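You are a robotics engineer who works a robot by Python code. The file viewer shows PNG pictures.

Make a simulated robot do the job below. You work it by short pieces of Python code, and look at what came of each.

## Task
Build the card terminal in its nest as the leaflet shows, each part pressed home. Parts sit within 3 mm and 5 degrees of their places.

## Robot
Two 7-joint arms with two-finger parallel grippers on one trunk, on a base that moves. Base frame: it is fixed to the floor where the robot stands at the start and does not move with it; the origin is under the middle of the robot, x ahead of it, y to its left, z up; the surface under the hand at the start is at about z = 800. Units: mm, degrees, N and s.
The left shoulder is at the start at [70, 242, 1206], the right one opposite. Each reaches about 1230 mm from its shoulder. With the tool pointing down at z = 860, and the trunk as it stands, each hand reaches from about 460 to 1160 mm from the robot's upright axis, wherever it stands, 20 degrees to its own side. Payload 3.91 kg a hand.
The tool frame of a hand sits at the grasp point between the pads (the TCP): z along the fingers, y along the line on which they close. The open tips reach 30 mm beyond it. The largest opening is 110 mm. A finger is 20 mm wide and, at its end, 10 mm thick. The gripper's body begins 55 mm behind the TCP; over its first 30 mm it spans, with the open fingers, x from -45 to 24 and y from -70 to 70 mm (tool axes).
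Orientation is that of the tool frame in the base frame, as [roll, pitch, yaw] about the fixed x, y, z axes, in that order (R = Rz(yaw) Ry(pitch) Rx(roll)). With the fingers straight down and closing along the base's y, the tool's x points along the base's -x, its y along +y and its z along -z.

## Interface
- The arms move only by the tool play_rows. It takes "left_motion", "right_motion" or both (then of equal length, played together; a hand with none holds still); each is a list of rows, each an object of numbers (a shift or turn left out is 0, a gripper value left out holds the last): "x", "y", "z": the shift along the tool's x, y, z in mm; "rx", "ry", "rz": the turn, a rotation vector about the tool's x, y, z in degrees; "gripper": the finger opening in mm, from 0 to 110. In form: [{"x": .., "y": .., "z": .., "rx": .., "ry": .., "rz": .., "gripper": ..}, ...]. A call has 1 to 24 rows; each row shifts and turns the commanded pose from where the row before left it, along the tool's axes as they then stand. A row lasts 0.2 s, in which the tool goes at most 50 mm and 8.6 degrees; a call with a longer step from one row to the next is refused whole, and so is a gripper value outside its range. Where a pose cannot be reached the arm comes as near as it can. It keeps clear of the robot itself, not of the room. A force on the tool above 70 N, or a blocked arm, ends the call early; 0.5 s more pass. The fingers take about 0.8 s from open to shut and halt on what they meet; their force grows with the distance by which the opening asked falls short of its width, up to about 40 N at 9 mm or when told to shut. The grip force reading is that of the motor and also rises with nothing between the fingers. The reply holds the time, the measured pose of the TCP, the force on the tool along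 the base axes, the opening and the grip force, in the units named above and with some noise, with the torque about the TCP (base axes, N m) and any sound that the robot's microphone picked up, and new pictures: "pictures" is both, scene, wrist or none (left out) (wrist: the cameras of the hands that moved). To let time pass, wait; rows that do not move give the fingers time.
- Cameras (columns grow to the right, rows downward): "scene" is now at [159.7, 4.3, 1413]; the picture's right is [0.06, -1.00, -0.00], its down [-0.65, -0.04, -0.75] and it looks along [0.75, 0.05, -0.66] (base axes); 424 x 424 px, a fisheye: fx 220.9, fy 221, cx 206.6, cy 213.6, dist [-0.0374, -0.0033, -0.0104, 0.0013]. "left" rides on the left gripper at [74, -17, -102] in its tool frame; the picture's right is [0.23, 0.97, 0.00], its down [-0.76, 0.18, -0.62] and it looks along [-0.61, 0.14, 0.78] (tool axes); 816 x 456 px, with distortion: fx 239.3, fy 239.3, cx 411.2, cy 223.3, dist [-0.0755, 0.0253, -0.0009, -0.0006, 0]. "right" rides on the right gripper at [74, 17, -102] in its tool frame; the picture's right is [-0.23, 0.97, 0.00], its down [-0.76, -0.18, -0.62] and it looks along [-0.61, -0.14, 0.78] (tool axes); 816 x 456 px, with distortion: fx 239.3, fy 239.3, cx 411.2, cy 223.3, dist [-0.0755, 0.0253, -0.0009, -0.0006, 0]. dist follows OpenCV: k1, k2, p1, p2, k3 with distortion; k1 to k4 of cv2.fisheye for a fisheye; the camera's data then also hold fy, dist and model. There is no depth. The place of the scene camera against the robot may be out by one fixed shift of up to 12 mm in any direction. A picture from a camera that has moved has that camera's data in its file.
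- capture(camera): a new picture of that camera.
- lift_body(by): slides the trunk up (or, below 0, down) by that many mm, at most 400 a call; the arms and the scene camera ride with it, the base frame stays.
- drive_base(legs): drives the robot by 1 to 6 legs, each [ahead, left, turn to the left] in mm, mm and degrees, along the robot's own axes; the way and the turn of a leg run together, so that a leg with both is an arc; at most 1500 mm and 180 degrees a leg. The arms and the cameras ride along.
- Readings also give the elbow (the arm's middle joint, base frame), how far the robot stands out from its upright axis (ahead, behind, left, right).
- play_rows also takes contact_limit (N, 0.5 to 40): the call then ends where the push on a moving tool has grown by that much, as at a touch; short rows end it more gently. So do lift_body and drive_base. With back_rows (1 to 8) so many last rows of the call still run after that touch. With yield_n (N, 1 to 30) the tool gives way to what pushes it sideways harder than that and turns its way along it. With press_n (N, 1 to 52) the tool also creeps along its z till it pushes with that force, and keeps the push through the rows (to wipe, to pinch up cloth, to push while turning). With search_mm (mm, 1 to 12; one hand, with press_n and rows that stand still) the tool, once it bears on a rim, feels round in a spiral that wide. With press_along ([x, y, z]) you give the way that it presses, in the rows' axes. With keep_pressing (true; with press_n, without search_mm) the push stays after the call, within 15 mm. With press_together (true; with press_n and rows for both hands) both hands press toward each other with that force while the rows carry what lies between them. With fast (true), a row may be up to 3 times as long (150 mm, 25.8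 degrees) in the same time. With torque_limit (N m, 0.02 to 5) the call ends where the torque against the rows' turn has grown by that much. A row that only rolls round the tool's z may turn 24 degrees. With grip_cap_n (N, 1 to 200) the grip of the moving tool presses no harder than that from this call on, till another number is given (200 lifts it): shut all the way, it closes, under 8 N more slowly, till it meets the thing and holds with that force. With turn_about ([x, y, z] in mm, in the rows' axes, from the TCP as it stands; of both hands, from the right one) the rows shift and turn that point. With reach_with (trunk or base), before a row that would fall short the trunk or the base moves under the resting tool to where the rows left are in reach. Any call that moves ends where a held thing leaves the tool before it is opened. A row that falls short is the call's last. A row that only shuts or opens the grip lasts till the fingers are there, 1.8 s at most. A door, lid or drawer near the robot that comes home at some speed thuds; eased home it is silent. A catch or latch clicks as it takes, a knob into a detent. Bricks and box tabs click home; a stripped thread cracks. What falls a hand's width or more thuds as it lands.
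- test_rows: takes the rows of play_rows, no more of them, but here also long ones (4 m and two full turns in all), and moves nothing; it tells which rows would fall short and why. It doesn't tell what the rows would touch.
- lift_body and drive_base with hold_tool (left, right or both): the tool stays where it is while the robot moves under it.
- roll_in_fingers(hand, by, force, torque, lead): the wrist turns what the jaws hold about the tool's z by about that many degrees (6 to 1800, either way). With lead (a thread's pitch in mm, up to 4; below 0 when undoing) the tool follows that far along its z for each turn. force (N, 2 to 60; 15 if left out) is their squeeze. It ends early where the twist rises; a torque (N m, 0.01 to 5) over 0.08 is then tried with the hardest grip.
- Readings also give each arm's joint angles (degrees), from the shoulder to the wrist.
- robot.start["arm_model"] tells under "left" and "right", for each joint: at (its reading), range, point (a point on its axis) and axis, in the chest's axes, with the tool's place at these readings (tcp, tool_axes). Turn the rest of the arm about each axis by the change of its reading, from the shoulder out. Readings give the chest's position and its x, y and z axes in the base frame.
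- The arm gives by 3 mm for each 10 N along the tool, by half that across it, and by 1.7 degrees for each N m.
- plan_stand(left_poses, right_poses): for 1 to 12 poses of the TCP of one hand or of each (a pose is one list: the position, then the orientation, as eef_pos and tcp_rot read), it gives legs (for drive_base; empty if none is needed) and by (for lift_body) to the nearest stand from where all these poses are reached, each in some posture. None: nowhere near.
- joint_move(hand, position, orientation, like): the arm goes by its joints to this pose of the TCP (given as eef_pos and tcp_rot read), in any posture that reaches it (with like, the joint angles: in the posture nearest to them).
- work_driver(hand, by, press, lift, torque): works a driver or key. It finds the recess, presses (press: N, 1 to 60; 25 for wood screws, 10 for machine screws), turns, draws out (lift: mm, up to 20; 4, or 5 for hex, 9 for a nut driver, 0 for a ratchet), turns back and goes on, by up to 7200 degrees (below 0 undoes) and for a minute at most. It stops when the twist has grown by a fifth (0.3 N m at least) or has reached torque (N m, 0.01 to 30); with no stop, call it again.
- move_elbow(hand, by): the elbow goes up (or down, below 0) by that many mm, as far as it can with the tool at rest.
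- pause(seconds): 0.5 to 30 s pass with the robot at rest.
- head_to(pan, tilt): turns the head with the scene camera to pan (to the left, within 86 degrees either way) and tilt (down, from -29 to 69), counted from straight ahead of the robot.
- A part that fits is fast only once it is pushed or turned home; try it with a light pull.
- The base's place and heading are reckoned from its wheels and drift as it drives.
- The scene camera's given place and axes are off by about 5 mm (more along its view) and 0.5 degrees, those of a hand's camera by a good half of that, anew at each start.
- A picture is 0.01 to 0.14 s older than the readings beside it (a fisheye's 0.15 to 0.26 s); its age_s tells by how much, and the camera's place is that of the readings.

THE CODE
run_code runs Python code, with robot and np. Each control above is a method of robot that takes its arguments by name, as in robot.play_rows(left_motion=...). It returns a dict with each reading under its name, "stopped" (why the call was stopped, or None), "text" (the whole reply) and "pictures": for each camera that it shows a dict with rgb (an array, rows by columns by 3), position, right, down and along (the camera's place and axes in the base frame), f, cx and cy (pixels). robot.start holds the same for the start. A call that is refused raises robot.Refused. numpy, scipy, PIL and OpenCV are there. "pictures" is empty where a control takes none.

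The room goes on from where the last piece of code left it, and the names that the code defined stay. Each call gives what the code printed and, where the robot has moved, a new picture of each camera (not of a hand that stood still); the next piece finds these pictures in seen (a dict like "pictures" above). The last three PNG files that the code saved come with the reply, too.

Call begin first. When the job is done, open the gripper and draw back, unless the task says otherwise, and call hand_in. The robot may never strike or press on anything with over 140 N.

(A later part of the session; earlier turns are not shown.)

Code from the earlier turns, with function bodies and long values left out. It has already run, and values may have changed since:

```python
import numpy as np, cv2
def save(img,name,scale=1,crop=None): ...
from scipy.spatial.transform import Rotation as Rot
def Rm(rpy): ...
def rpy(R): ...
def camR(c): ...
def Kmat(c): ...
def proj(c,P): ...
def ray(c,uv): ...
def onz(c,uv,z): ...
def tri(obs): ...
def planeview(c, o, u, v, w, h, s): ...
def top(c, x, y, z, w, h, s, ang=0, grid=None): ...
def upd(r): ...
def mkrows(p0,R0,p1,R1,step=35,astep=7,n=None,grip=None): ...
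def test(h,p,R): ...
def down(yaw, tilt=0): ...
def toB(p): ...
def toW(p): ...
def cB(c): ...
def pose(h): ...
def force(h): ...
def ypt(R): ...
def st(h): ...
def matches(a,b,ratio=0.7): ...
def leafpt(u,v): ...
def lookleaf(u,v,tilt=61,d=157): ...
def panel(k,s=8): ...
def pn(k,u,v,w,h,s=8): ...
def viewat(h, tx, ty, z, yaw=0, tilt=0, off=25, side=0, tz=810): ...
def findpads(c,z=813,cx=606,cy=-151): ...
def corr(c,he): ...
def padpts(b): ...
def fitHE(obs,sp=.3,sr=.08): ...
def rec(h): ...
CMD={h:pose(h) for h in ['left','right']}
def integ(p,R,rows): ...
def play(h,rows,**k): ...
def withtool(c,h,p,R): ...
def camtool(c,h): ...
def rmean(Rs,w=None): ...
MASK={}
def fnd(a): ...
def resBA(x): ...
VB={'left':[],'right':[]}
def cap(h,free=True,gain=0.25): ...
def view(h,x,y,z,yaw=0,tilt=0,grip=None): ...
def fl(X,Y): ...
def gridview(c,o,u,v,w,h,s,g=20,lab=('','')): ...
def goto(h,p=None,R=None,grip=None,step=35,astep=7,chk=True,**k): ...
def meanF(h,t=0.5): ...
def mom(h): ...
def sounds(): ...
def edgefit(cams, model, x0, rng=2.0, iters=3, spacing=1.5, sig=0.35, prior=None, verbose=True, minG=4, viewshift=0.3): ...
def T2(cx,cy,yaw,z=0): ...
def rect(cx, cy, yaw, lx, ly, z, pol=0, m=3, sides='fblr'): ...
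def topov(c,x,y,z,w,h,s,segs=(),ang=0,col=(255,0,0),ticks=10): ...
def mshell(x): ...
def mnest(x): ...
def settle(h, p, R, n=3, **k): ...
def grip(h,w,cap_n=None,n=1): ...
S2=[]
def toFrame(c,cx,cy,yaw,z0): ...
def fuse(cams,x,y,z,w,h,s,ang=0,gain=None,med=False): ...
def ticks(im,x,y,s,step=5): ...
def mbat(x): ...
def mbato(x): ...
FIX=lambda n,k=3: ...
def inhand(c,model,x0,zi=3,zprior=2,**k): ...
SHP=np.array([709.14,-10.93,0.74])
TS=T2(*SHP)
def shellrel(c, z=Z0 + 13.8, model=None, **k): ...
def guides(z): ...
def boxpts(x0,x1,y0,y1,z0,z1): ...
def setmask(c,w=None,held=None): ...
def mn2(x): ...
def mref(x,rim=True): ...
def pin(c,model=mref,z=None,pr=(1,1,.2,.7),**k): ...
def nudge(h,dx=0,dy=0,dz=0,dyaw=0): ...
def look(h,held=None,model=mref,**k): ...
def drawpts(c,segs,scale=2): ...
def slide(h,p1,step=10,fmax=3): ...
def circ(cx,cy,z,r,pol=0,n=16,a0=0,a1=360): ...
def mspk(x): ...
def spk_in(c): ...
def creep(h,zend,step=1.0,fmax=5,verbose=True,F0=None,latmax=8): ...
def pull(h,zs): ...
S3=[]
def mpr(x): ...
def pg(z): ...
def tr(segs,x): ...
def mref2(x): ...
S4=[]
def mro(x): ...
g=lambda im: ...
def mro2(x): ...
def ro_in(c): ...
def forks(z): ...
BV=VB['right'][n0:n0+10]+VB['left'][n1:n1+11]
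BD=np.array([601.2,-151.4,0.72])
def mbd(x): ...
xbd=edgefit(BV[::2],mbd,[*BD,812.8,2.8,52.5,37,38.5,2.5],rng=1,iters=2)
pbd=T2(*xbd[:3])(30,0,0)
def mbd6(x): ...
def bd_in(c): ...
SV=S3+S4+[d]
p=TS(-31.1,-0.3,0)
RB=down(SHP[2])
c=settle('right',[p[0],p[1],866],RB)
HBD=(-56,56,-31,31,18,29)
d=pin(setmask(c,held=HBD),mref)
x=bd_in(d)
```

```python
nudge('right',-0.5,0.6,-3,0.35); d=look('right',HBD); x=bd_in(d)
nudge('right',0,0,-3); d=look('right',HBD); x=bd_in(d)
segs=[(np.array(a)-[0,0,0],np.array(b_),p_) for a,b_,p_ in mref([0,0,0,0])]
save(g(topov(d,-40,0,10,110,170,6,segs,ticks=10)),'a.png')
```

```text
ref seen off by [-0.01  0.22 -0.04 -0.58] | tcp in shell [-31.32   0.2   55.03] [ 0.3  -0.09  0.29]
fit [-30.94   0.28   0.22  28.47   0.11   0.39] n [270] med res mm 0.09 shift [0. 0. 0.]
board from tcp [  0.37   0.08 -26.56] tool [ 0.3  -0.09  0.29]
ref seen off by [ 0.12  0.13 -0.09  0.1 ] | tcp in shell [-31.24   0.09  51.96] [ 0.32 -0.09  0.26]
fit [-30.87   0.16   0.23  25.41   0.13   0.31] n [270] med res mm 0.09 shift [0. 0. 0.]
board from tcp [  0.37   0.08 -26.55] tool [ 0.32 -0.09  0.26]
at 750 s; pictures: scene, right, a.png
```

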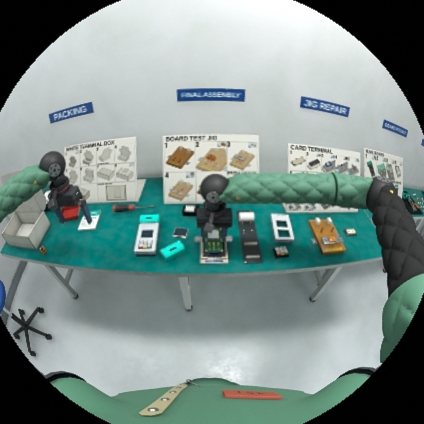

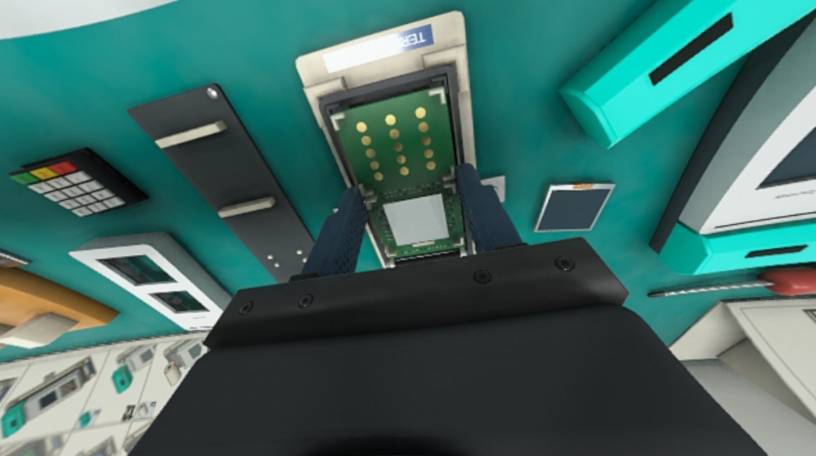

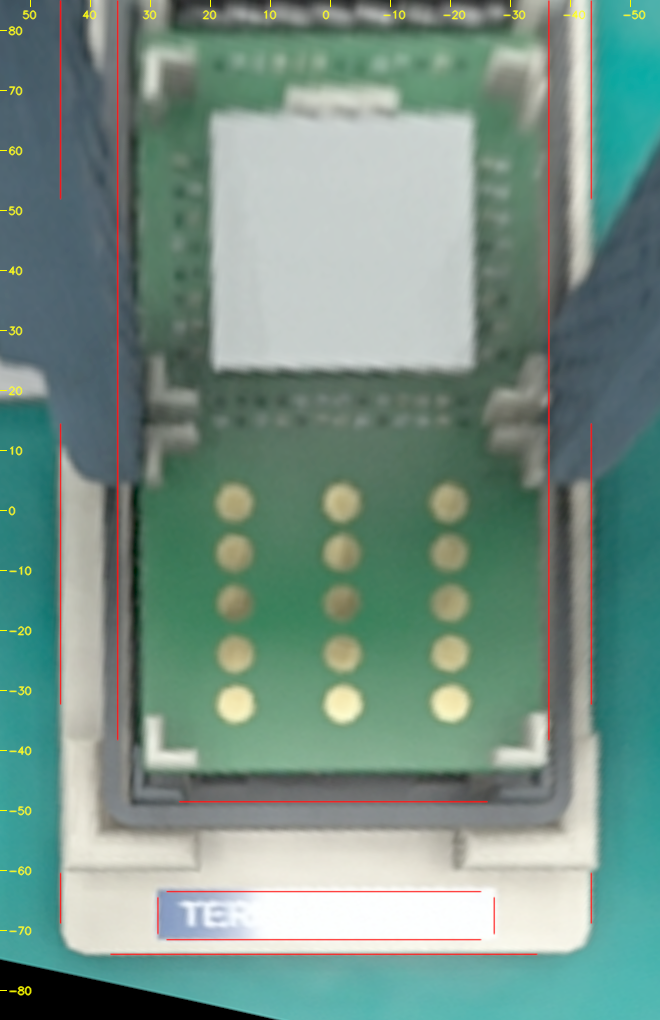

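```python
nudge('right',0,-0.55,0,-0.2); d=look('right',HBD); x=bd_in(d)
z=CMD['right'][0][2]
o=creep('right',z-12,0.8,8); d=look('right',HBD); x=bd_in(d)
```

```text
ref seen off by [-0.26 -0.18 -0.08 -0.2 ] | tcp in shell [-31.19  -1.02  52.5 ] [ 0.33 -0.1   0.22]
fit [-30.84  -0.97   0.24  25.97   0.14   0.29] n [270] med res mm 0.09 shift [0. 0. 0.]
board from tcp [  0.35   0.06 -26.52] tool [ 0.33 -0.1   0.22]
z 852.8 read 852.8 F [-2.2  0.5  2.6] M [-0.05  0.02  0.01] w 59.4 
z 852.0 read 852.7 F [-1.5  0.7  4. ] M [-0.1   0.01  0.02] w 59.4 
z 851.2 read 852.6 F [0.3 1.2 7.6] M [-0.13  0.02  0.  ] w 59.4 
z 850.4 read 852.3 F [-0.4 -0.   8.6] M [-0.13  0.05  0.02] w 59.4 
ref seen off by [-0.28  0.34 -0.03 -1.3 ] | tcp in shell [-31.9   -0.16  45.38] [ 0.28 -0.01  0.09]
fit [-31.48  -0.16   0.19  18.98   0.06  -0.03] n [270] med res mm 0.09 shift [0. 0. 0.]
board from tcp [  0.42  -0.   -26.4 ] tool [ 0.28 -0.01  0.09]
at 763 s; pictures: scene, right
```

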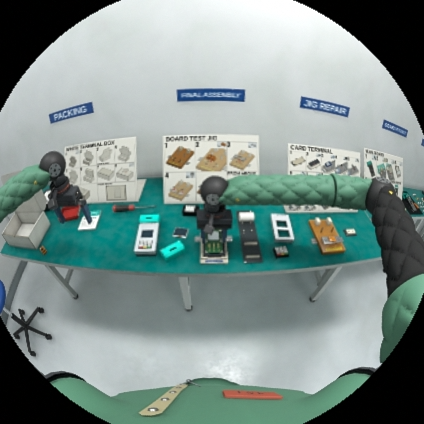

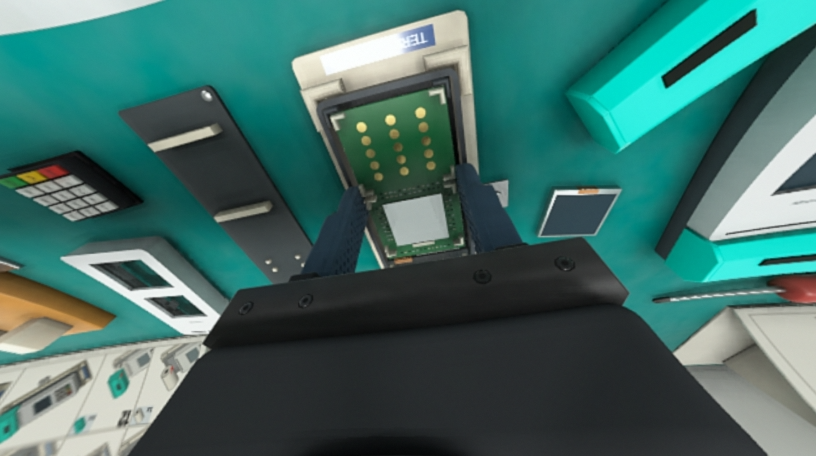

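```python
z=CMD['right'][0][2]
o=creep('right',z-6,1,19,F0=np.zeros(3)); d=look('right',HBD); x=bd_in(d)
```

```text
z 849.4 read 852.3 F [-1.2 -0.3  7.9] M [-0.11  0.02  0.02] w 59.4 
z 848.4 read 851.8 F [-1.1 -0.4 10.1] M [-0.06 -0.01  0.05] w 59.4 
z 847.4 read 851.5 F [-1.1 -1.  11.1] M [-0.01  0.05  0.  ] w 59.4 
z 846.4 read 852.5 F [-0.4 -1.4 14.9] M [-0.12  0.03 -0.06] w 59.4 
z 845.4 read 852.4 F [-1.  -1.5 17.7] M [-0.08  0.08 -0.04] w 59.4 
z 844.4 read 852.3 F [-2.4 -2.2 20.2] M [-0.08  0.04 -0.04] w 59.4 
ref seen off by [ 0.7   0.5   0.01 -0.55] | tcp in shell [-31.47   0.25  44.44] [ 0.25  0.07 -0.06]
fit [-31.04   0.16   0.19  18.82   0.03  -0.11] n [270] med res mm 0.09 shift [0. 0. 0.]
board from tcp [  0.44  -0.09 -25.61] tool [ 0.25  0.07 -0.06]
at 768 s; pictures: scene
```

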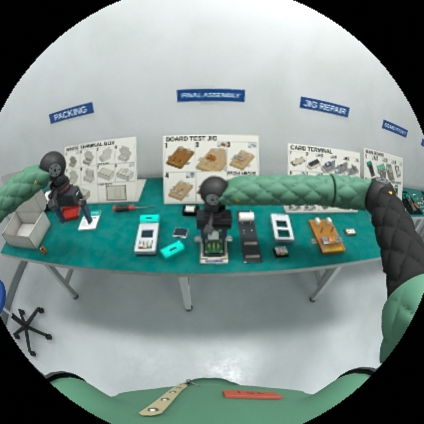

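```python
goto('right',[*CMD['right'][0][:2],852.3],chk=False); print(meanF('right')); grip('right',70)
goto('right',[*CMD['right'][0][:2],880],step=10); grip('right',90)
S5=[]
for a in [(690,-15,880,0),(760,-15,880,0),(700,-25,882,-90),(680,-5,882,-179)]:
    S5.append(pin(setmask(view('right',*a)),mref))
xbs6=edgefit(S5,mbd6,[-31,0,0,18.7,0,0],viewshift=0.3,rng=1.5)
save(np.hstack([g(ticks(top(d,-25,0,18.7,84,150,6),-25,0,6)) for d in (S5[0],S5[2],S5[3])]),'a.png')
save(np.vstack([g(ticks(top(d,20,0,18.7,74,22,16),20,0,16,2)) for d in (S5[1],S5[2],S5[3])]),'b.png')
```

```text
[-0.47915307  0.87773136  1.1       ]
right t 770.4 pos [678.1 -12.3 852.2] yaw/tilt/lean [1.  0.1 0. ] F [ 0.1 -0.6  1.7] M [-0.01  0.    0.  ] w 70.2 gf 0.1 stop None
   > right joints allow a turn about the tool's z of: [290.0, -70.0]
right t 772.6 pos [677.8 -12.6 879.1] yaw/tilt/lean [ 1. -0.  0.] F [ 0.1  0.2 -0.1] M [-0.01  0.02 -0.03] w 89.7 gf 0.1 stop None
   > right joints allow a turn about the tool's z of: [280.0, -70.0]
ref seen off by [0.44 0.23 0.08 0.04] | tcp in shell [-19.94  -4.03  71.51] [-0.58  0.04 -0.16]
ref seen off by [ 1.58 -0.65 -0.1  -3.43] | tcp in shell [48.88 -3.73 75.37] [-0.41  0.03 -0.15]
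ref seen off by [ 0.35 -0.2  -0.09  0.3 ] | tcp in shell [ -8.56 -14.02  74.4 ] [-90.55  -0.08  -0.06]
ref seen off by [-0.55  0.71 -0.13 -0.18] | tcp in shell [-28.14   5.45  75.24] [-179.56    0.1    -0.35]
fit [-30.93  -0.66   0.12  18.79   0.29   0.19] n [270, 97, 242, 270] med res mm 0.09 shift [1.51 0.63 1.89]
at 782 s; pictures: scene, right, a.png, b.png
```

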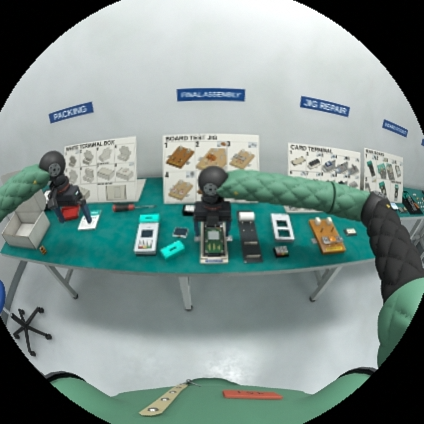

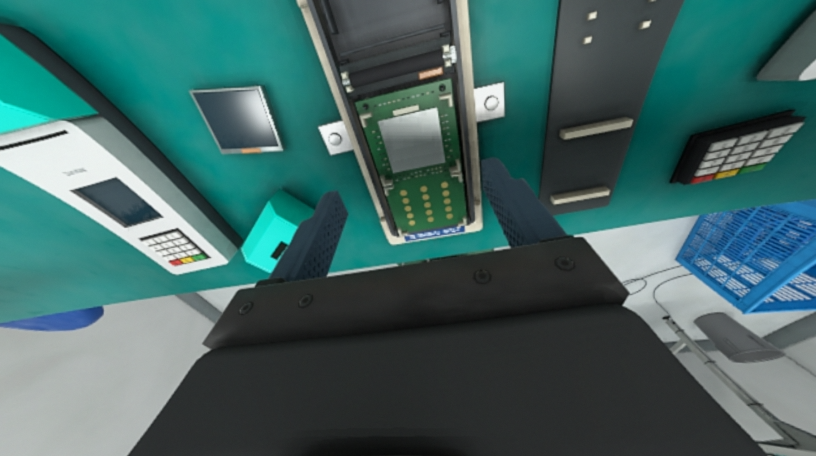

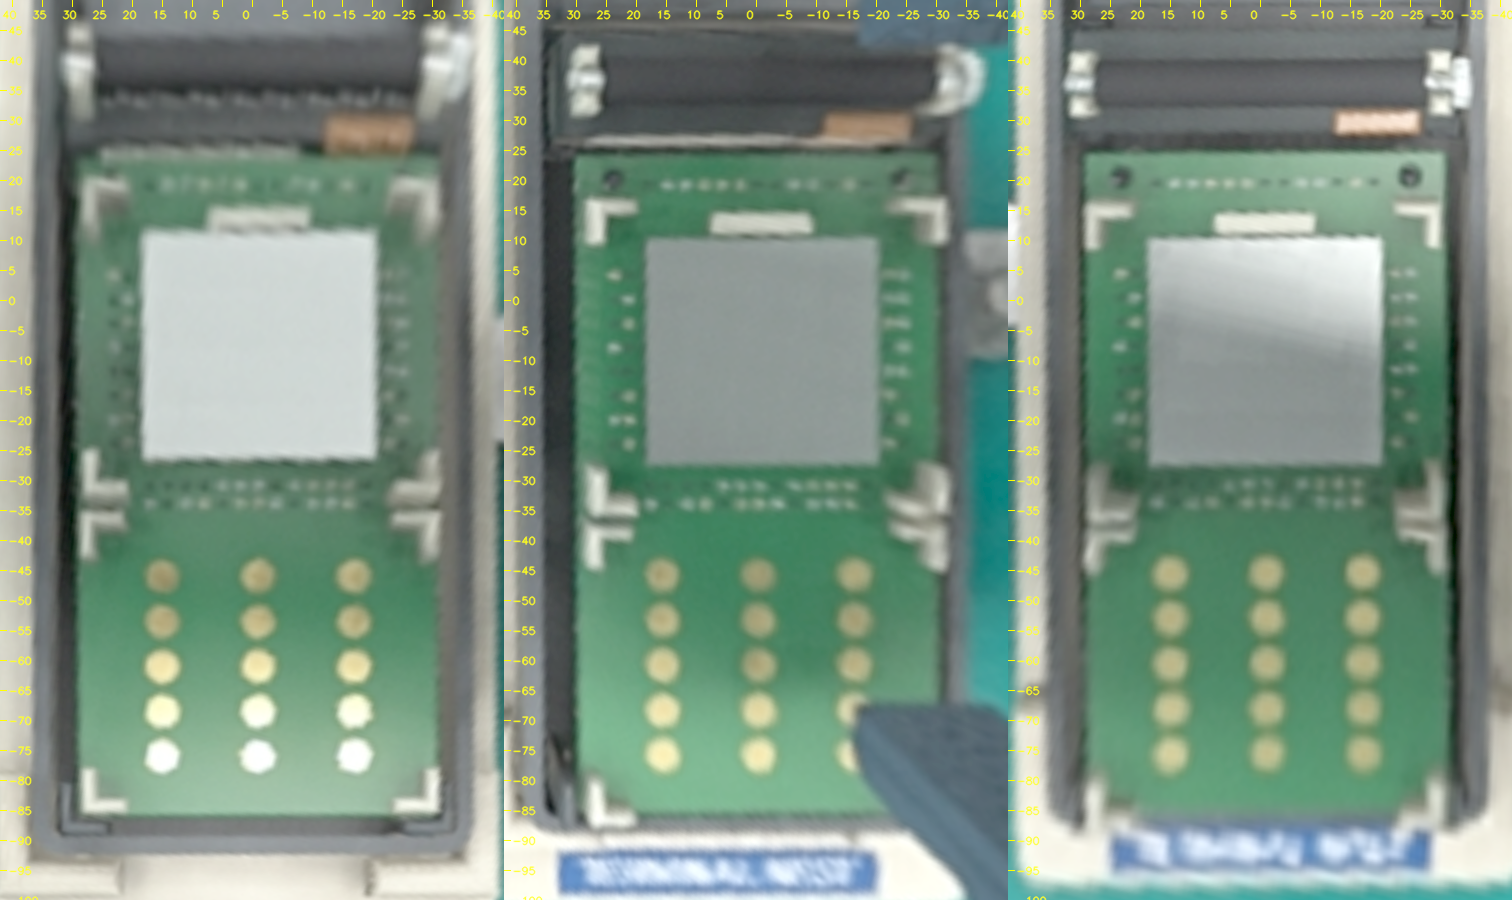

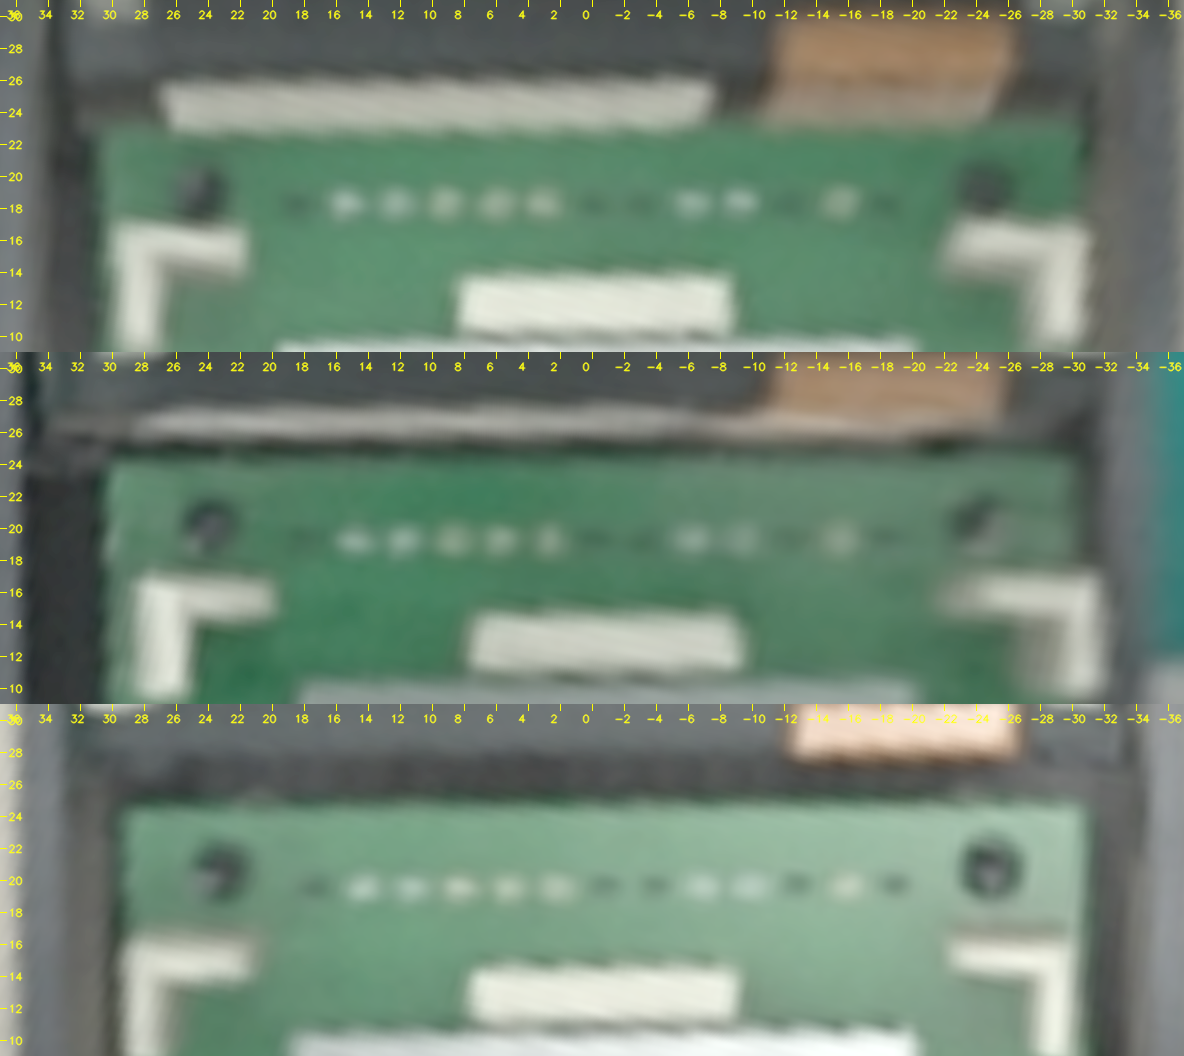

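```python
def mnest_only(x): return mref(x,False)
goto('right',[690,-12,885],down(-90),grip=0)
p=TS(-17,-0.4,0)
c=settle('right',[p[0],p[1],866],down(SHP[2]),n=2)
o=creep('right',846,1,22,verbose=True); st('right')
goto('right',[p[0],p[1],890],step=10,chk=False)
KP=[]
goto('right',[660,-255,890],grip=80)
for a in [(665,-255,868,3),(640,-270,868,-87),(620,-250,868,-177),(645,-255,872,3,30),(640,-232,872,-87,30)]:
    if a[3]==3 and len(KP)>1: goto('right',[640,-255,880],down(-87))
    KP.append(setmask(view('right',*a)))
save(np.vstack([np.hstack([g(topov(c,643,-250,810,70,60,7,ang=3,ticks=5)) for c in KP[:3]]),np.hstack([g(topov(c,643,-250,810,70,60,7,ang=3,ticks=5)) for c in KP[3:]+[VB['right'][0]]])]),'a.png')
ims=[]
for c in KP[3:]:
    uv=proj(c,[643,-250,806]).astype(int); ims.append(c['rgb'][uv[1]-50:uv[1]+50,uv[0]-60:uv[0]+60][::-1,::-1])
save(g(np.hstack(ims)),'b.png',6)
```

```text
z 863.0 read 861.9 F [-1.5  0.1  1.3] M [-0.02  0.03  0.03] w 0.0 
z 859.0 read 858.6 F [-0.3  0.3  2. ] M [0.03 0.02 0.01] w 0.0 
z 858.0 read 858.5 F [0.2 0.6 3.8] M [-0.01 -0.    0.  ] w 0.0 
z 857.0 read 858.5 F [-0.5  0.1  6.5] M [ 0.02  0.05 -0.01] w 0.0 
z 856.0 read 858.4 F [-0.8  0.5  9.1] M [-0.01  0.06  0.  ] w 0.0 
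z 855.0 read 858.4 F [-0.7  0.2 12.5] M [-0.01  0.02 -0.02] w 0.0 
z 854.0 read 858.3 F [-2.3 -0.7 13.8] M [0.   0.03 0.  ] w 0.0 
z 853.0 read 858.3 F [-2.7  0.4 15.8] M [-0.05  0.03  0.  ] w 0.0 
z 852.0 read 858.3 F [-3.2 -0.1 18.1] M [-0.05  0.13 -0.01] w 0.0 
z 851.0 read 858.2 F [-3.1 -0.5 21.2] M [-0.04  0.07 -0.04] w 0.0 
z 850.0 read 858.2 F [-3.  -1.  22.7] M [-0.09  0.14  0.01] w 0.0 
right t 806.7 pos [691.5 -10.5 858.2] yaw/tilt/lean [ 0.9 -0.  -0.1] F [-2.9 -1.5 22. ] M [-0.09  0.14  0.01] w 0.0 gf 25.9 stop None
   > right joints allow a turn about the tool's z of: [280.0, -70.0]
at 828 s; pictures: scene, right, a.png, b.png
```

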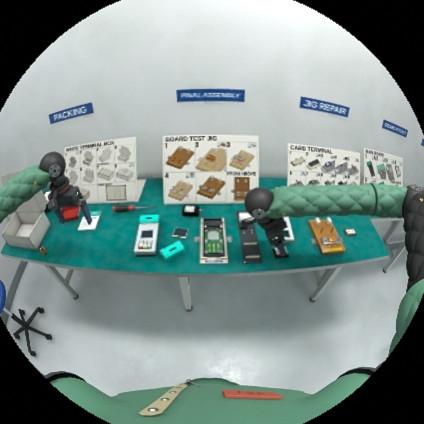

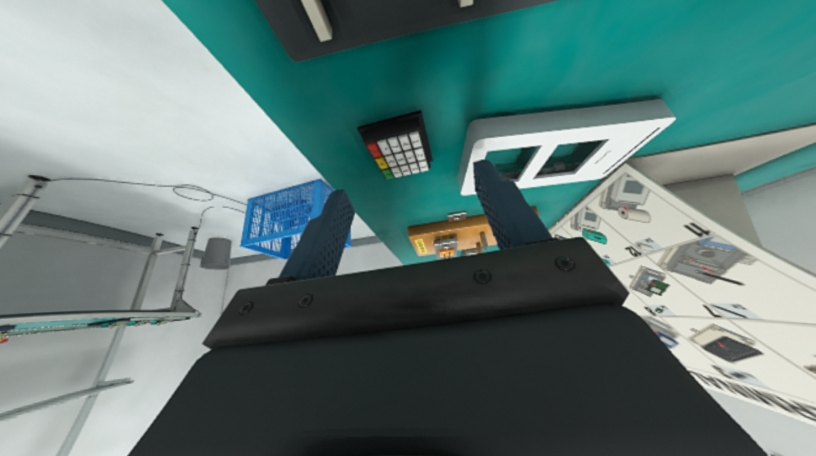

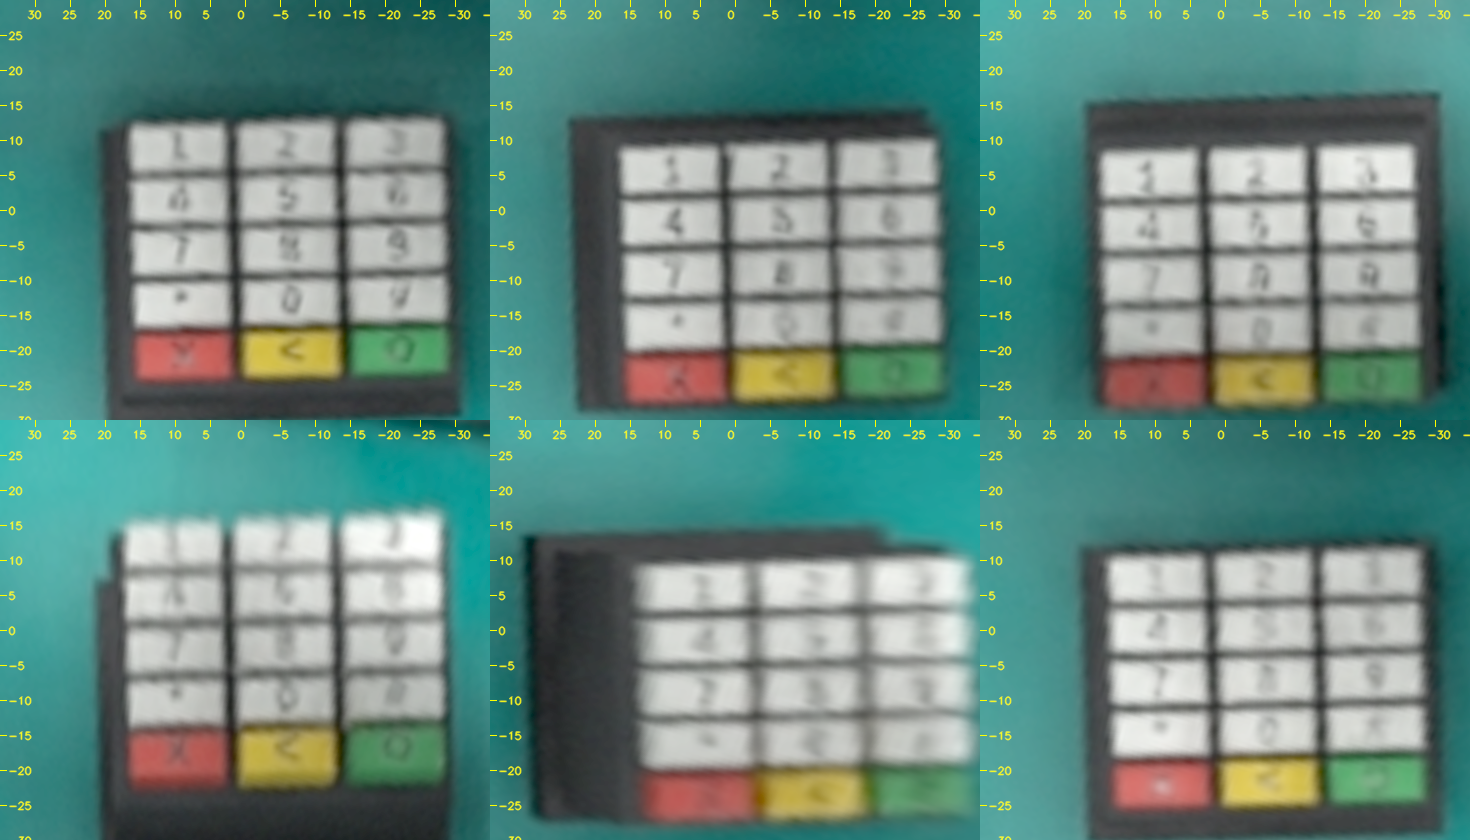

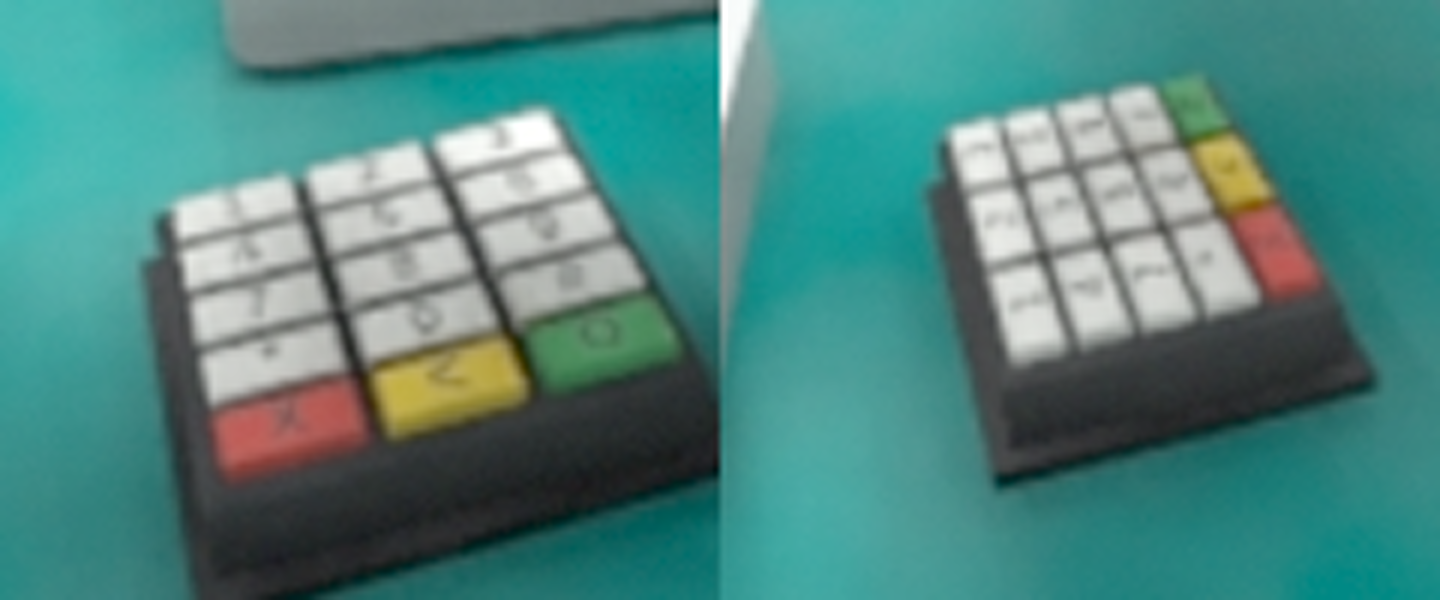

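```python
def mkp(x):
    cx,cy,yaw,z,px,py,kx,ky=x; T=T2(cx,cy,yaw); sg=[]
    for i in range(-2,3):
        for j in (-1,0,1):
            if i==-2 and j!=0: continue
            p=T(i*px,j*py,0); sg+=rect(p[0],p[1],yaw,kx,ky,z,1,0.8)
    return sg
xkp=edgefit(KP[:3]+[VB['right'][0]],mkp,[636,-255.2,4.2,813,7.4,15.3,6,13.5],rng=1.0,iters=3)
KF=[toFrame(c,*xkp[:3],0) for c in KP]
save(np.vstack([np.hstack([g(ticks(top(d,0,0,z,66,56,8),0,0,8)) for d in KF[:3]]) for z in (802,xkp[3])]),'a.png')
```

```text
fit [ 635.63 -255.75    4.5   814.97    7.29   14.99    5.97   13.48] n [234, 234, 234, 234] med res mm 0.08 shift [0.53 0.78 0.04]
at 828 s; pictures: a.png
```

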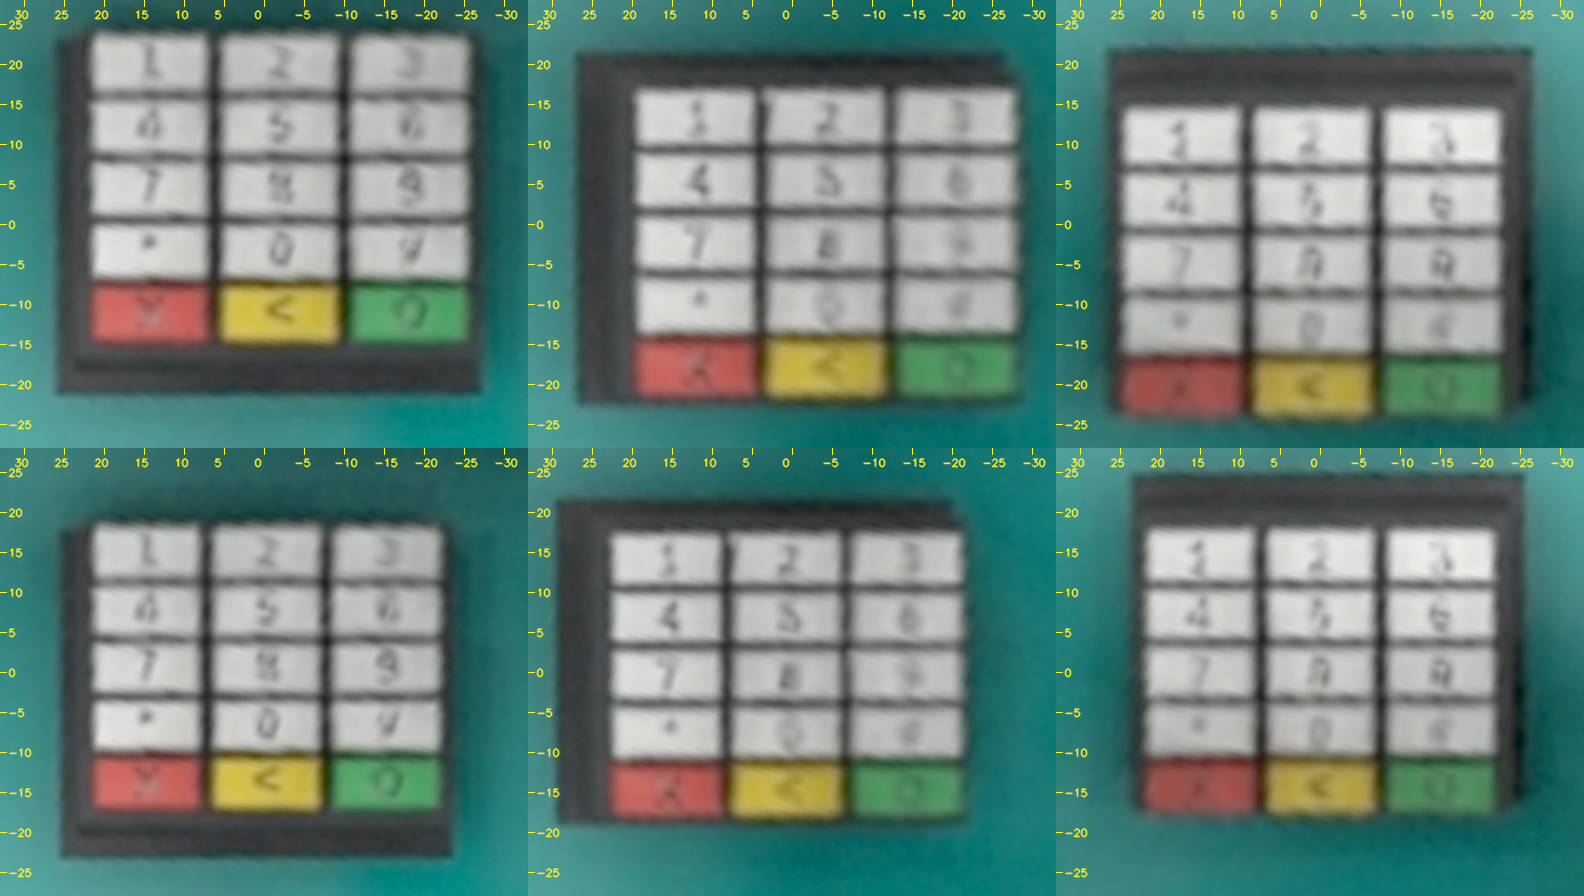

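```python
RK=down(xkp[2])
goto('right',[636,-255,885],down(-45)); goto('right',[xkp[0],xkp[1],875],RK,grip=64)
c=settle('right',[xkp[0],xkp[1],850],RK)
x=inhand(setmask(c),mkp,xkp,rng=1.2,zprior=1)
o=creep('right',834.5,4,2.5)
x=inhand(setmask(cap('right')),mkp,xkp,rng=1.2,zprior=1)
grip('right',0,15)
goto('right',[xkp[0],xkp[1],855],step=6); upd(robot.pause(seconds=0.5)); c=cap('right')
ALL=MASK['right']*0+255
def kp_in(c):
    y=ypt(c['tR']); c=dict(c); c['mask']=ALL
    return inhand(c,mkp,np.r_[c['tp'][:2],y[0],c['tp'][2]-19.7,xkp[4:]],rng=1.2,zprior=1)
x=kp_in(c)
goto('right',[636,-255,895],step=15); p=TS(-61,-0.5,0); RB=down(SHP[2])
goto('right',[p[0],p[1],895],RB,step=25)
c=settle('right',[p[0],p[1],873],RB)
HKP=(-23,23,-28,28,18,36)
XB=np.array([-30.93,-0.6,0.12,18.75,0,0])
def mref3(x): return mref(x,False)+tr(mbd6(XB),x)
d=pin(setmask(c,held=HKP),mnest_only); x=kp_in(d)
x=edgefit([d],mbd6,XB,prior=[2,2,.5,.01,.01,.01],viewshift=0,rng=1.5)
def brk(xc,hx,hy,z): 
    T=T2(XB[0]-30*np.cos(np.radians(XB[2])),XB[1]-30*np.sin(np.radians(XB[2])),XB[2]); sg=[]
    for a in (1,-1):
        for b_ in (1,-1): sg+=[(T(xc+a*hx,b_*hy,z),T(xc+a*(hx-6),b_*hy,z)),(T(xc+a*hx,b_*hy,z),T(xc+a*hx,b_*(hy-6),z))]
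    return sg
save(g(topov(d,-50,0,23,100,130,7,brk(-0.05,23.3,28,23)+brk(52.1,24.6,27.7,23))),'a.png')
```

```text
fit [ 635.81 -255.52    4.33  815.2     7.29   14.99    5.97   13.48] n [234] med res mm 0.09 shift [0. 0. 0.]
in hand (fwd,left,up) [  0.31   0.46 -35.34] dyaw -0.27 tilt/lean [-0.03 -0.17]
z 834.5 read 835.4 F [-1.8 -0.4  0.3] M [ 0.    0.01 -0.01] w 63.7 
fit [ 635.44 -255.8     4.4   815.19    7.29   14.99    5.97   13.48] n [233] med res mm 0.10 shift [0. 0. 0.]
in hand (fwd,left,up) [  0.25  -0.33 -19.7 ] dyaw -0.19 tilt/lean [-0.02 -0.17]
right t 843.8 pos [ 635.1 -256.3  832.6] yaw/tilt/lean [ 4.7 -0.1  0.3] F [-0.5  1.9  0. ] M [ 0.    0.01 -0.03] w 47.2 gf 11.6 stop None
   > right joints allow a turn about the tool's z of: [290.0, -50.0]
fit [ 636.02 -255.89    4.32  834.87    7.29   14.99    5.97   13.48] n [230] med res mm 0.08 shift [0. 0. 0.]
in hand (fwd,left,up) [  0.64   0.1  -19.6 ] dyaw -0.34 tilt/lean [-0.15  0.2 ]
ref seen off by [-0.27 -0.13 -0.11  0.79] | tcp in shell [-61.42  -0.82  65.04] [-0.22 -0.    0.09]
fit [-60.84  -0.76  -0.54  45.54   7.29  14.99   5.97  13.48] n [223] med res mm 0.08 shift [0. 0. 0.]
in hand (fwd,left,up) [  0.58   0.06 -19.49] dyaw -0.31 tilt/lean [-0.    0.09]
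fit [-30.41  -1.01   0.12  18.75  -0.    -0.  ] n [44] med res mm 0.09 shift [0. 0. 0.]
at 854 s; pictures: scene, right, a.png
```

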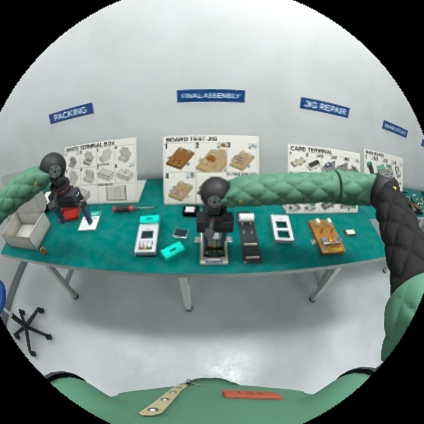

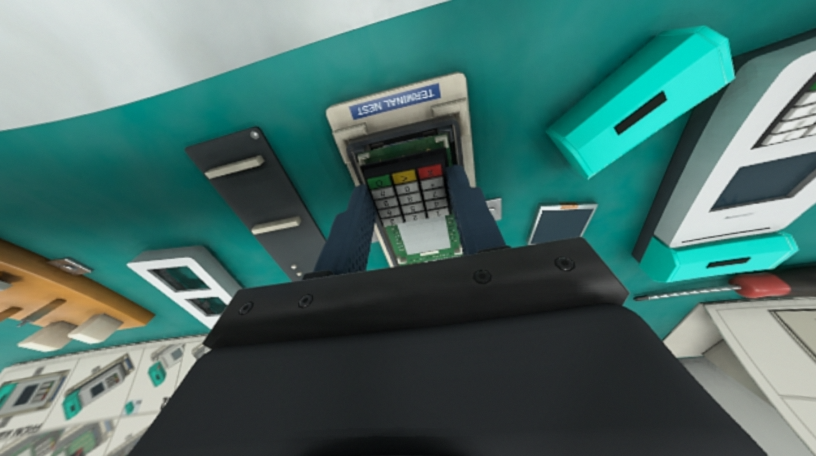

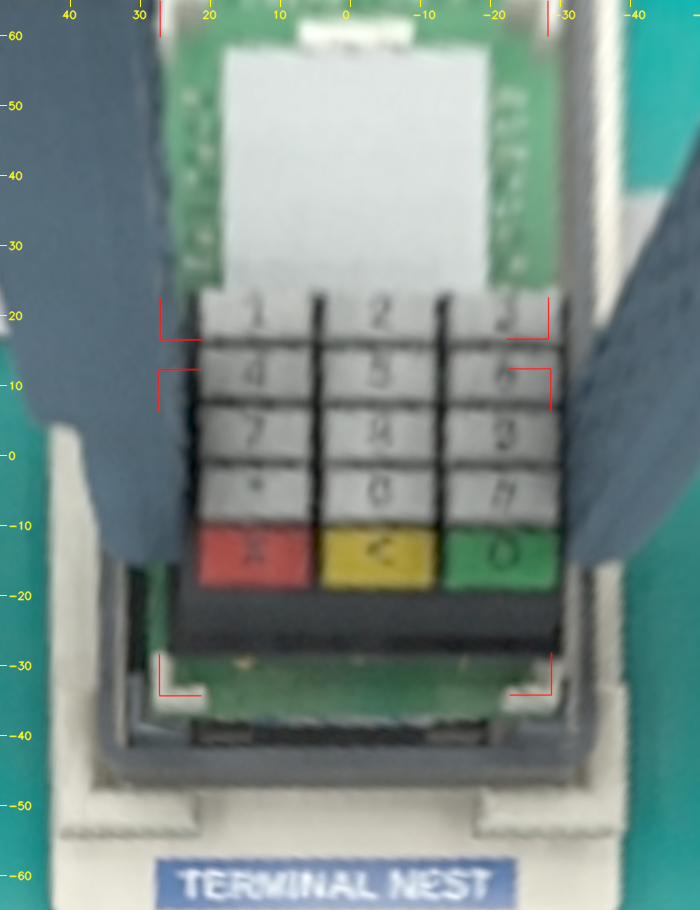

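```python
nudge('right',0,-0.1,-3,0.6); d=look('right',HKP,mnest_only); x=kp_in(d)
nudge('right',-60.8-x[0],-0.85-x[1],-2,0); d=look('right',HKP,mnest_only); x=kp_in(d)
save(g(topov(d,-70,0,23,80,50,12,brk(-0.05,23.3,28,23),ticks=5)),'a.png')
if abs(x[0]+60.8)<0.6 and abs(x[1]+0.85)<0.6:
    z=CMD['right'][0][2]
    o=creep('right',z-13,0.8,8); d=look('right',HKP,mnest_only); x=kp_in(d)
```

```text
ref seen off by [ 0.17  0.34 -0.01  0.2 ] | tcp in shell [-61.3   -1.01  61.76] [ 0.52 -0.21 -0.04]
fit [-60.74  -0.99   0.21  42.19   7.29  14.99   5.97  13.48] n [224] med res mm 0.09 shift [0. 0. 0.]
in hand (fwd,left,up) [  0.55   0.01 -19.57] dyaw -0.31 tilt/lean [-0.21 -0.04]
ref seen off by [ 0.19 -0.12 -0.02  0.36] | tcp in shell [-61.29  -0.29  59.74] [ 0.47 -0.22 -0.07]
fit [-60.55  -0.33   0.26  39.8    7.29  14.99   5.96  13.48] n [230] med res mm 0.10 shift [0. 0. 0.]
in hand (fwd,left,up) [  0.74  -0.04 -19.95] dyaw -0.21 tilt/lean [-0.22 -0.07]
z 862.5 read 863.3 F [ 0.1 -0.   3.7] M [ 0.1  -0.    0.01] w 47.2 
z 859.3 read 859.1 F [ 0.  -0.1  2.3] M [ 0.04  0.07 -0.02] w 47.2 
z 858.5 read 859.0 F [-1.7 -0.6  5.1] M [ 0.01  0.   -0.05] w 47.2 
z 857.7 read 859.0 F [-0.3 -1.4  5.1] M [-0.    0.04 -0.02] w 47.2 
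z 856.9 read 858.9 F [-0.8  0.6  8.1] M [0.01 0.02 0.01] w 47.2 
ref seen off by [ 0.25 -0.36  0.02 -1.45] | tcp in shell [-61.59  -0.1   52.39] [ 0.41  0.08 -0.13]
fit [-61.03  -0.08   0.25  33.05   7.29  14.99   5.97  13.48] n [234] med res mm 0.10 shift [0. 0. 0.]
in hand (fwd,left,up) [  0.56   0.02 -19.34] dyaw -0.17 tilt/lean [ 0.08 -0.13]
at 873 s; pictures: scene, right, a.png
```

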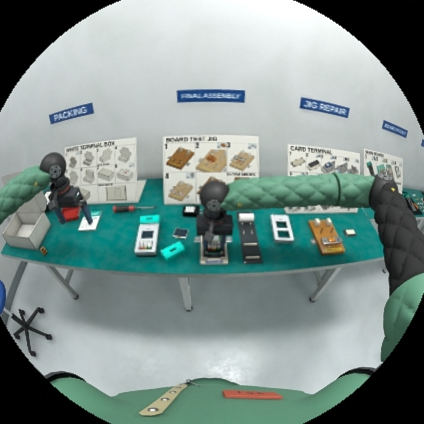

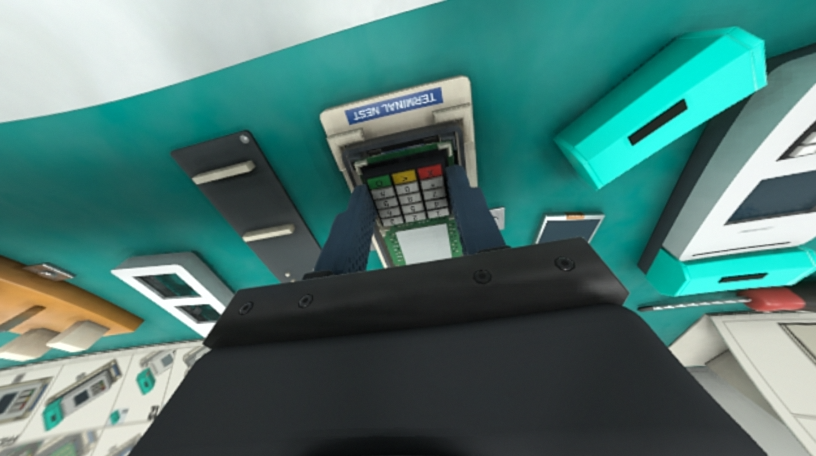

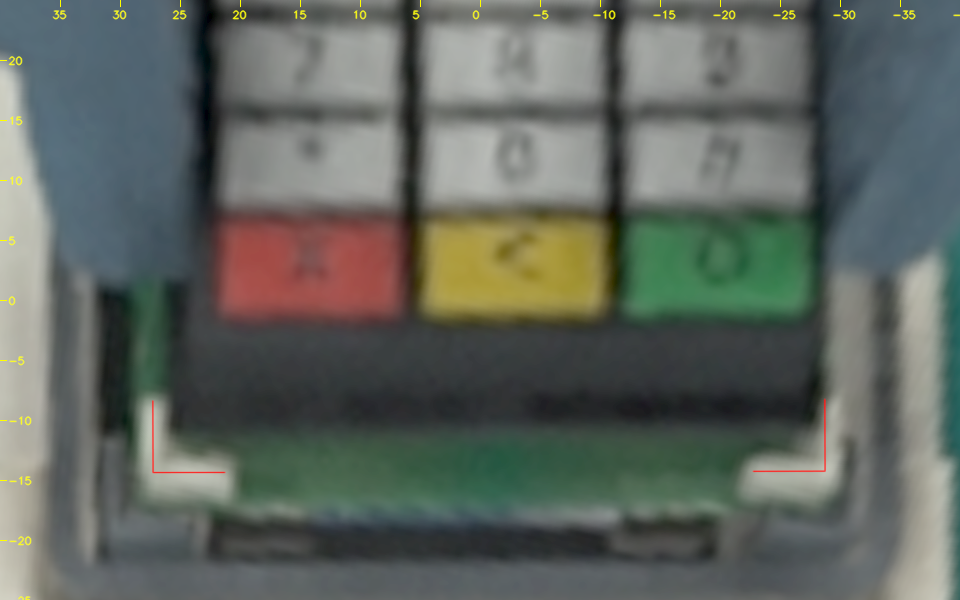

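```python
z=CMD['right'][0][2]
o=creep('right',z-6,1,16,F0=np.zeros(3))
goto('right',[*CMD['right'][0][:2],859.2],chk=False); print(meanF('right')); grip('right',57)
goto('right',[*CMD['right'][0][:2],890],step=10); grip('right',90)
S6=[]
for a in [(670,-15,885,0),(660,-25,887,-90),(650,-5,887,-179)]:
    S6.append(pin(setmask(view('right',*a)),mnest_only))
xks=edgefit(S6,mkp,np.r_[-61,-.3,.2,33.3,xkp[4:]],prior=[3,3,3,3]+[.01]*4,rng=1.2)
save(np.hstack([g(ticks(top(d,-40,0,21,84,120,6),-40,0,6)) for d in S6]),'a.png')
goto('right',[650,-100,940],down(-120)); goto('right',[620,-420,1020],down(-30))
```

```text
z 855.9 read 858.9 F [-0.6  0.7 10.7] M [-0.    0.04 -0.03] w 47.2 
z 854.9 read 860.0 F [-1.2 -1.1 12.4] M [-0.01  0.02  0.01] w 47.2 
z 853.9 read 859.9 F [-2.3 -0.6 14.6] M [-0.04  0.04 -0.03] w 47.2 
z 852.9 read 859.8 F [-2.6 -2.2 18.1] M [ 0.01  0.07 -0.04] w 47.2 
[-0.02417244  0.67038474  3.3       ]
right t 878.9 pos [648.1 -11.7 858.5] yaw/tilt/lean [ 1.2 -0.  -0.1] F [-0.4 -0.1 -0.8] M [ 0.05 -0.02 -0.04] w 57.3 gf 0.1 stop None
   > right joints allow a turn about the tool's z of: [280.0, -70.0]
right t 881.4 pos [647.5 -12.9 890.4] yaw/tilt/lean [ 1.2 -0.  -0.2] F [ 1.1  0.2 -0.3] M [-0.04  0.01  0.01] w 90.1 gf 0.1 stop None
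   > right joints allow a turn about the tool's z of: [270.0, -70.0]
ref seen off by [ 0.02 -0.19  0.03  0.67] | tcp in shell [-40.23  -3.31  77.1 ] [-0.81 -0.09 -0.08]
ref seen off by [ 0.41  0.41 -0.01  1.86] | tcp in shell [-49.16 -14.01  76.67] [-90.66   0.01  -0.  ]
ref seen off by [ 0.17  0.7  -0.    0.64] | tcp in shell [-59.05   5.89  78.09] [-179.42    0.17    0.  ]
fit [-61.03   0.25   0.14  32.97   7.29  14.99   5.97  13.48] n [234, 234, 229] med res mm 0.10 shift [0.28 0.09 0.07]
at 895 s; pictures: scene, right, a.png
```

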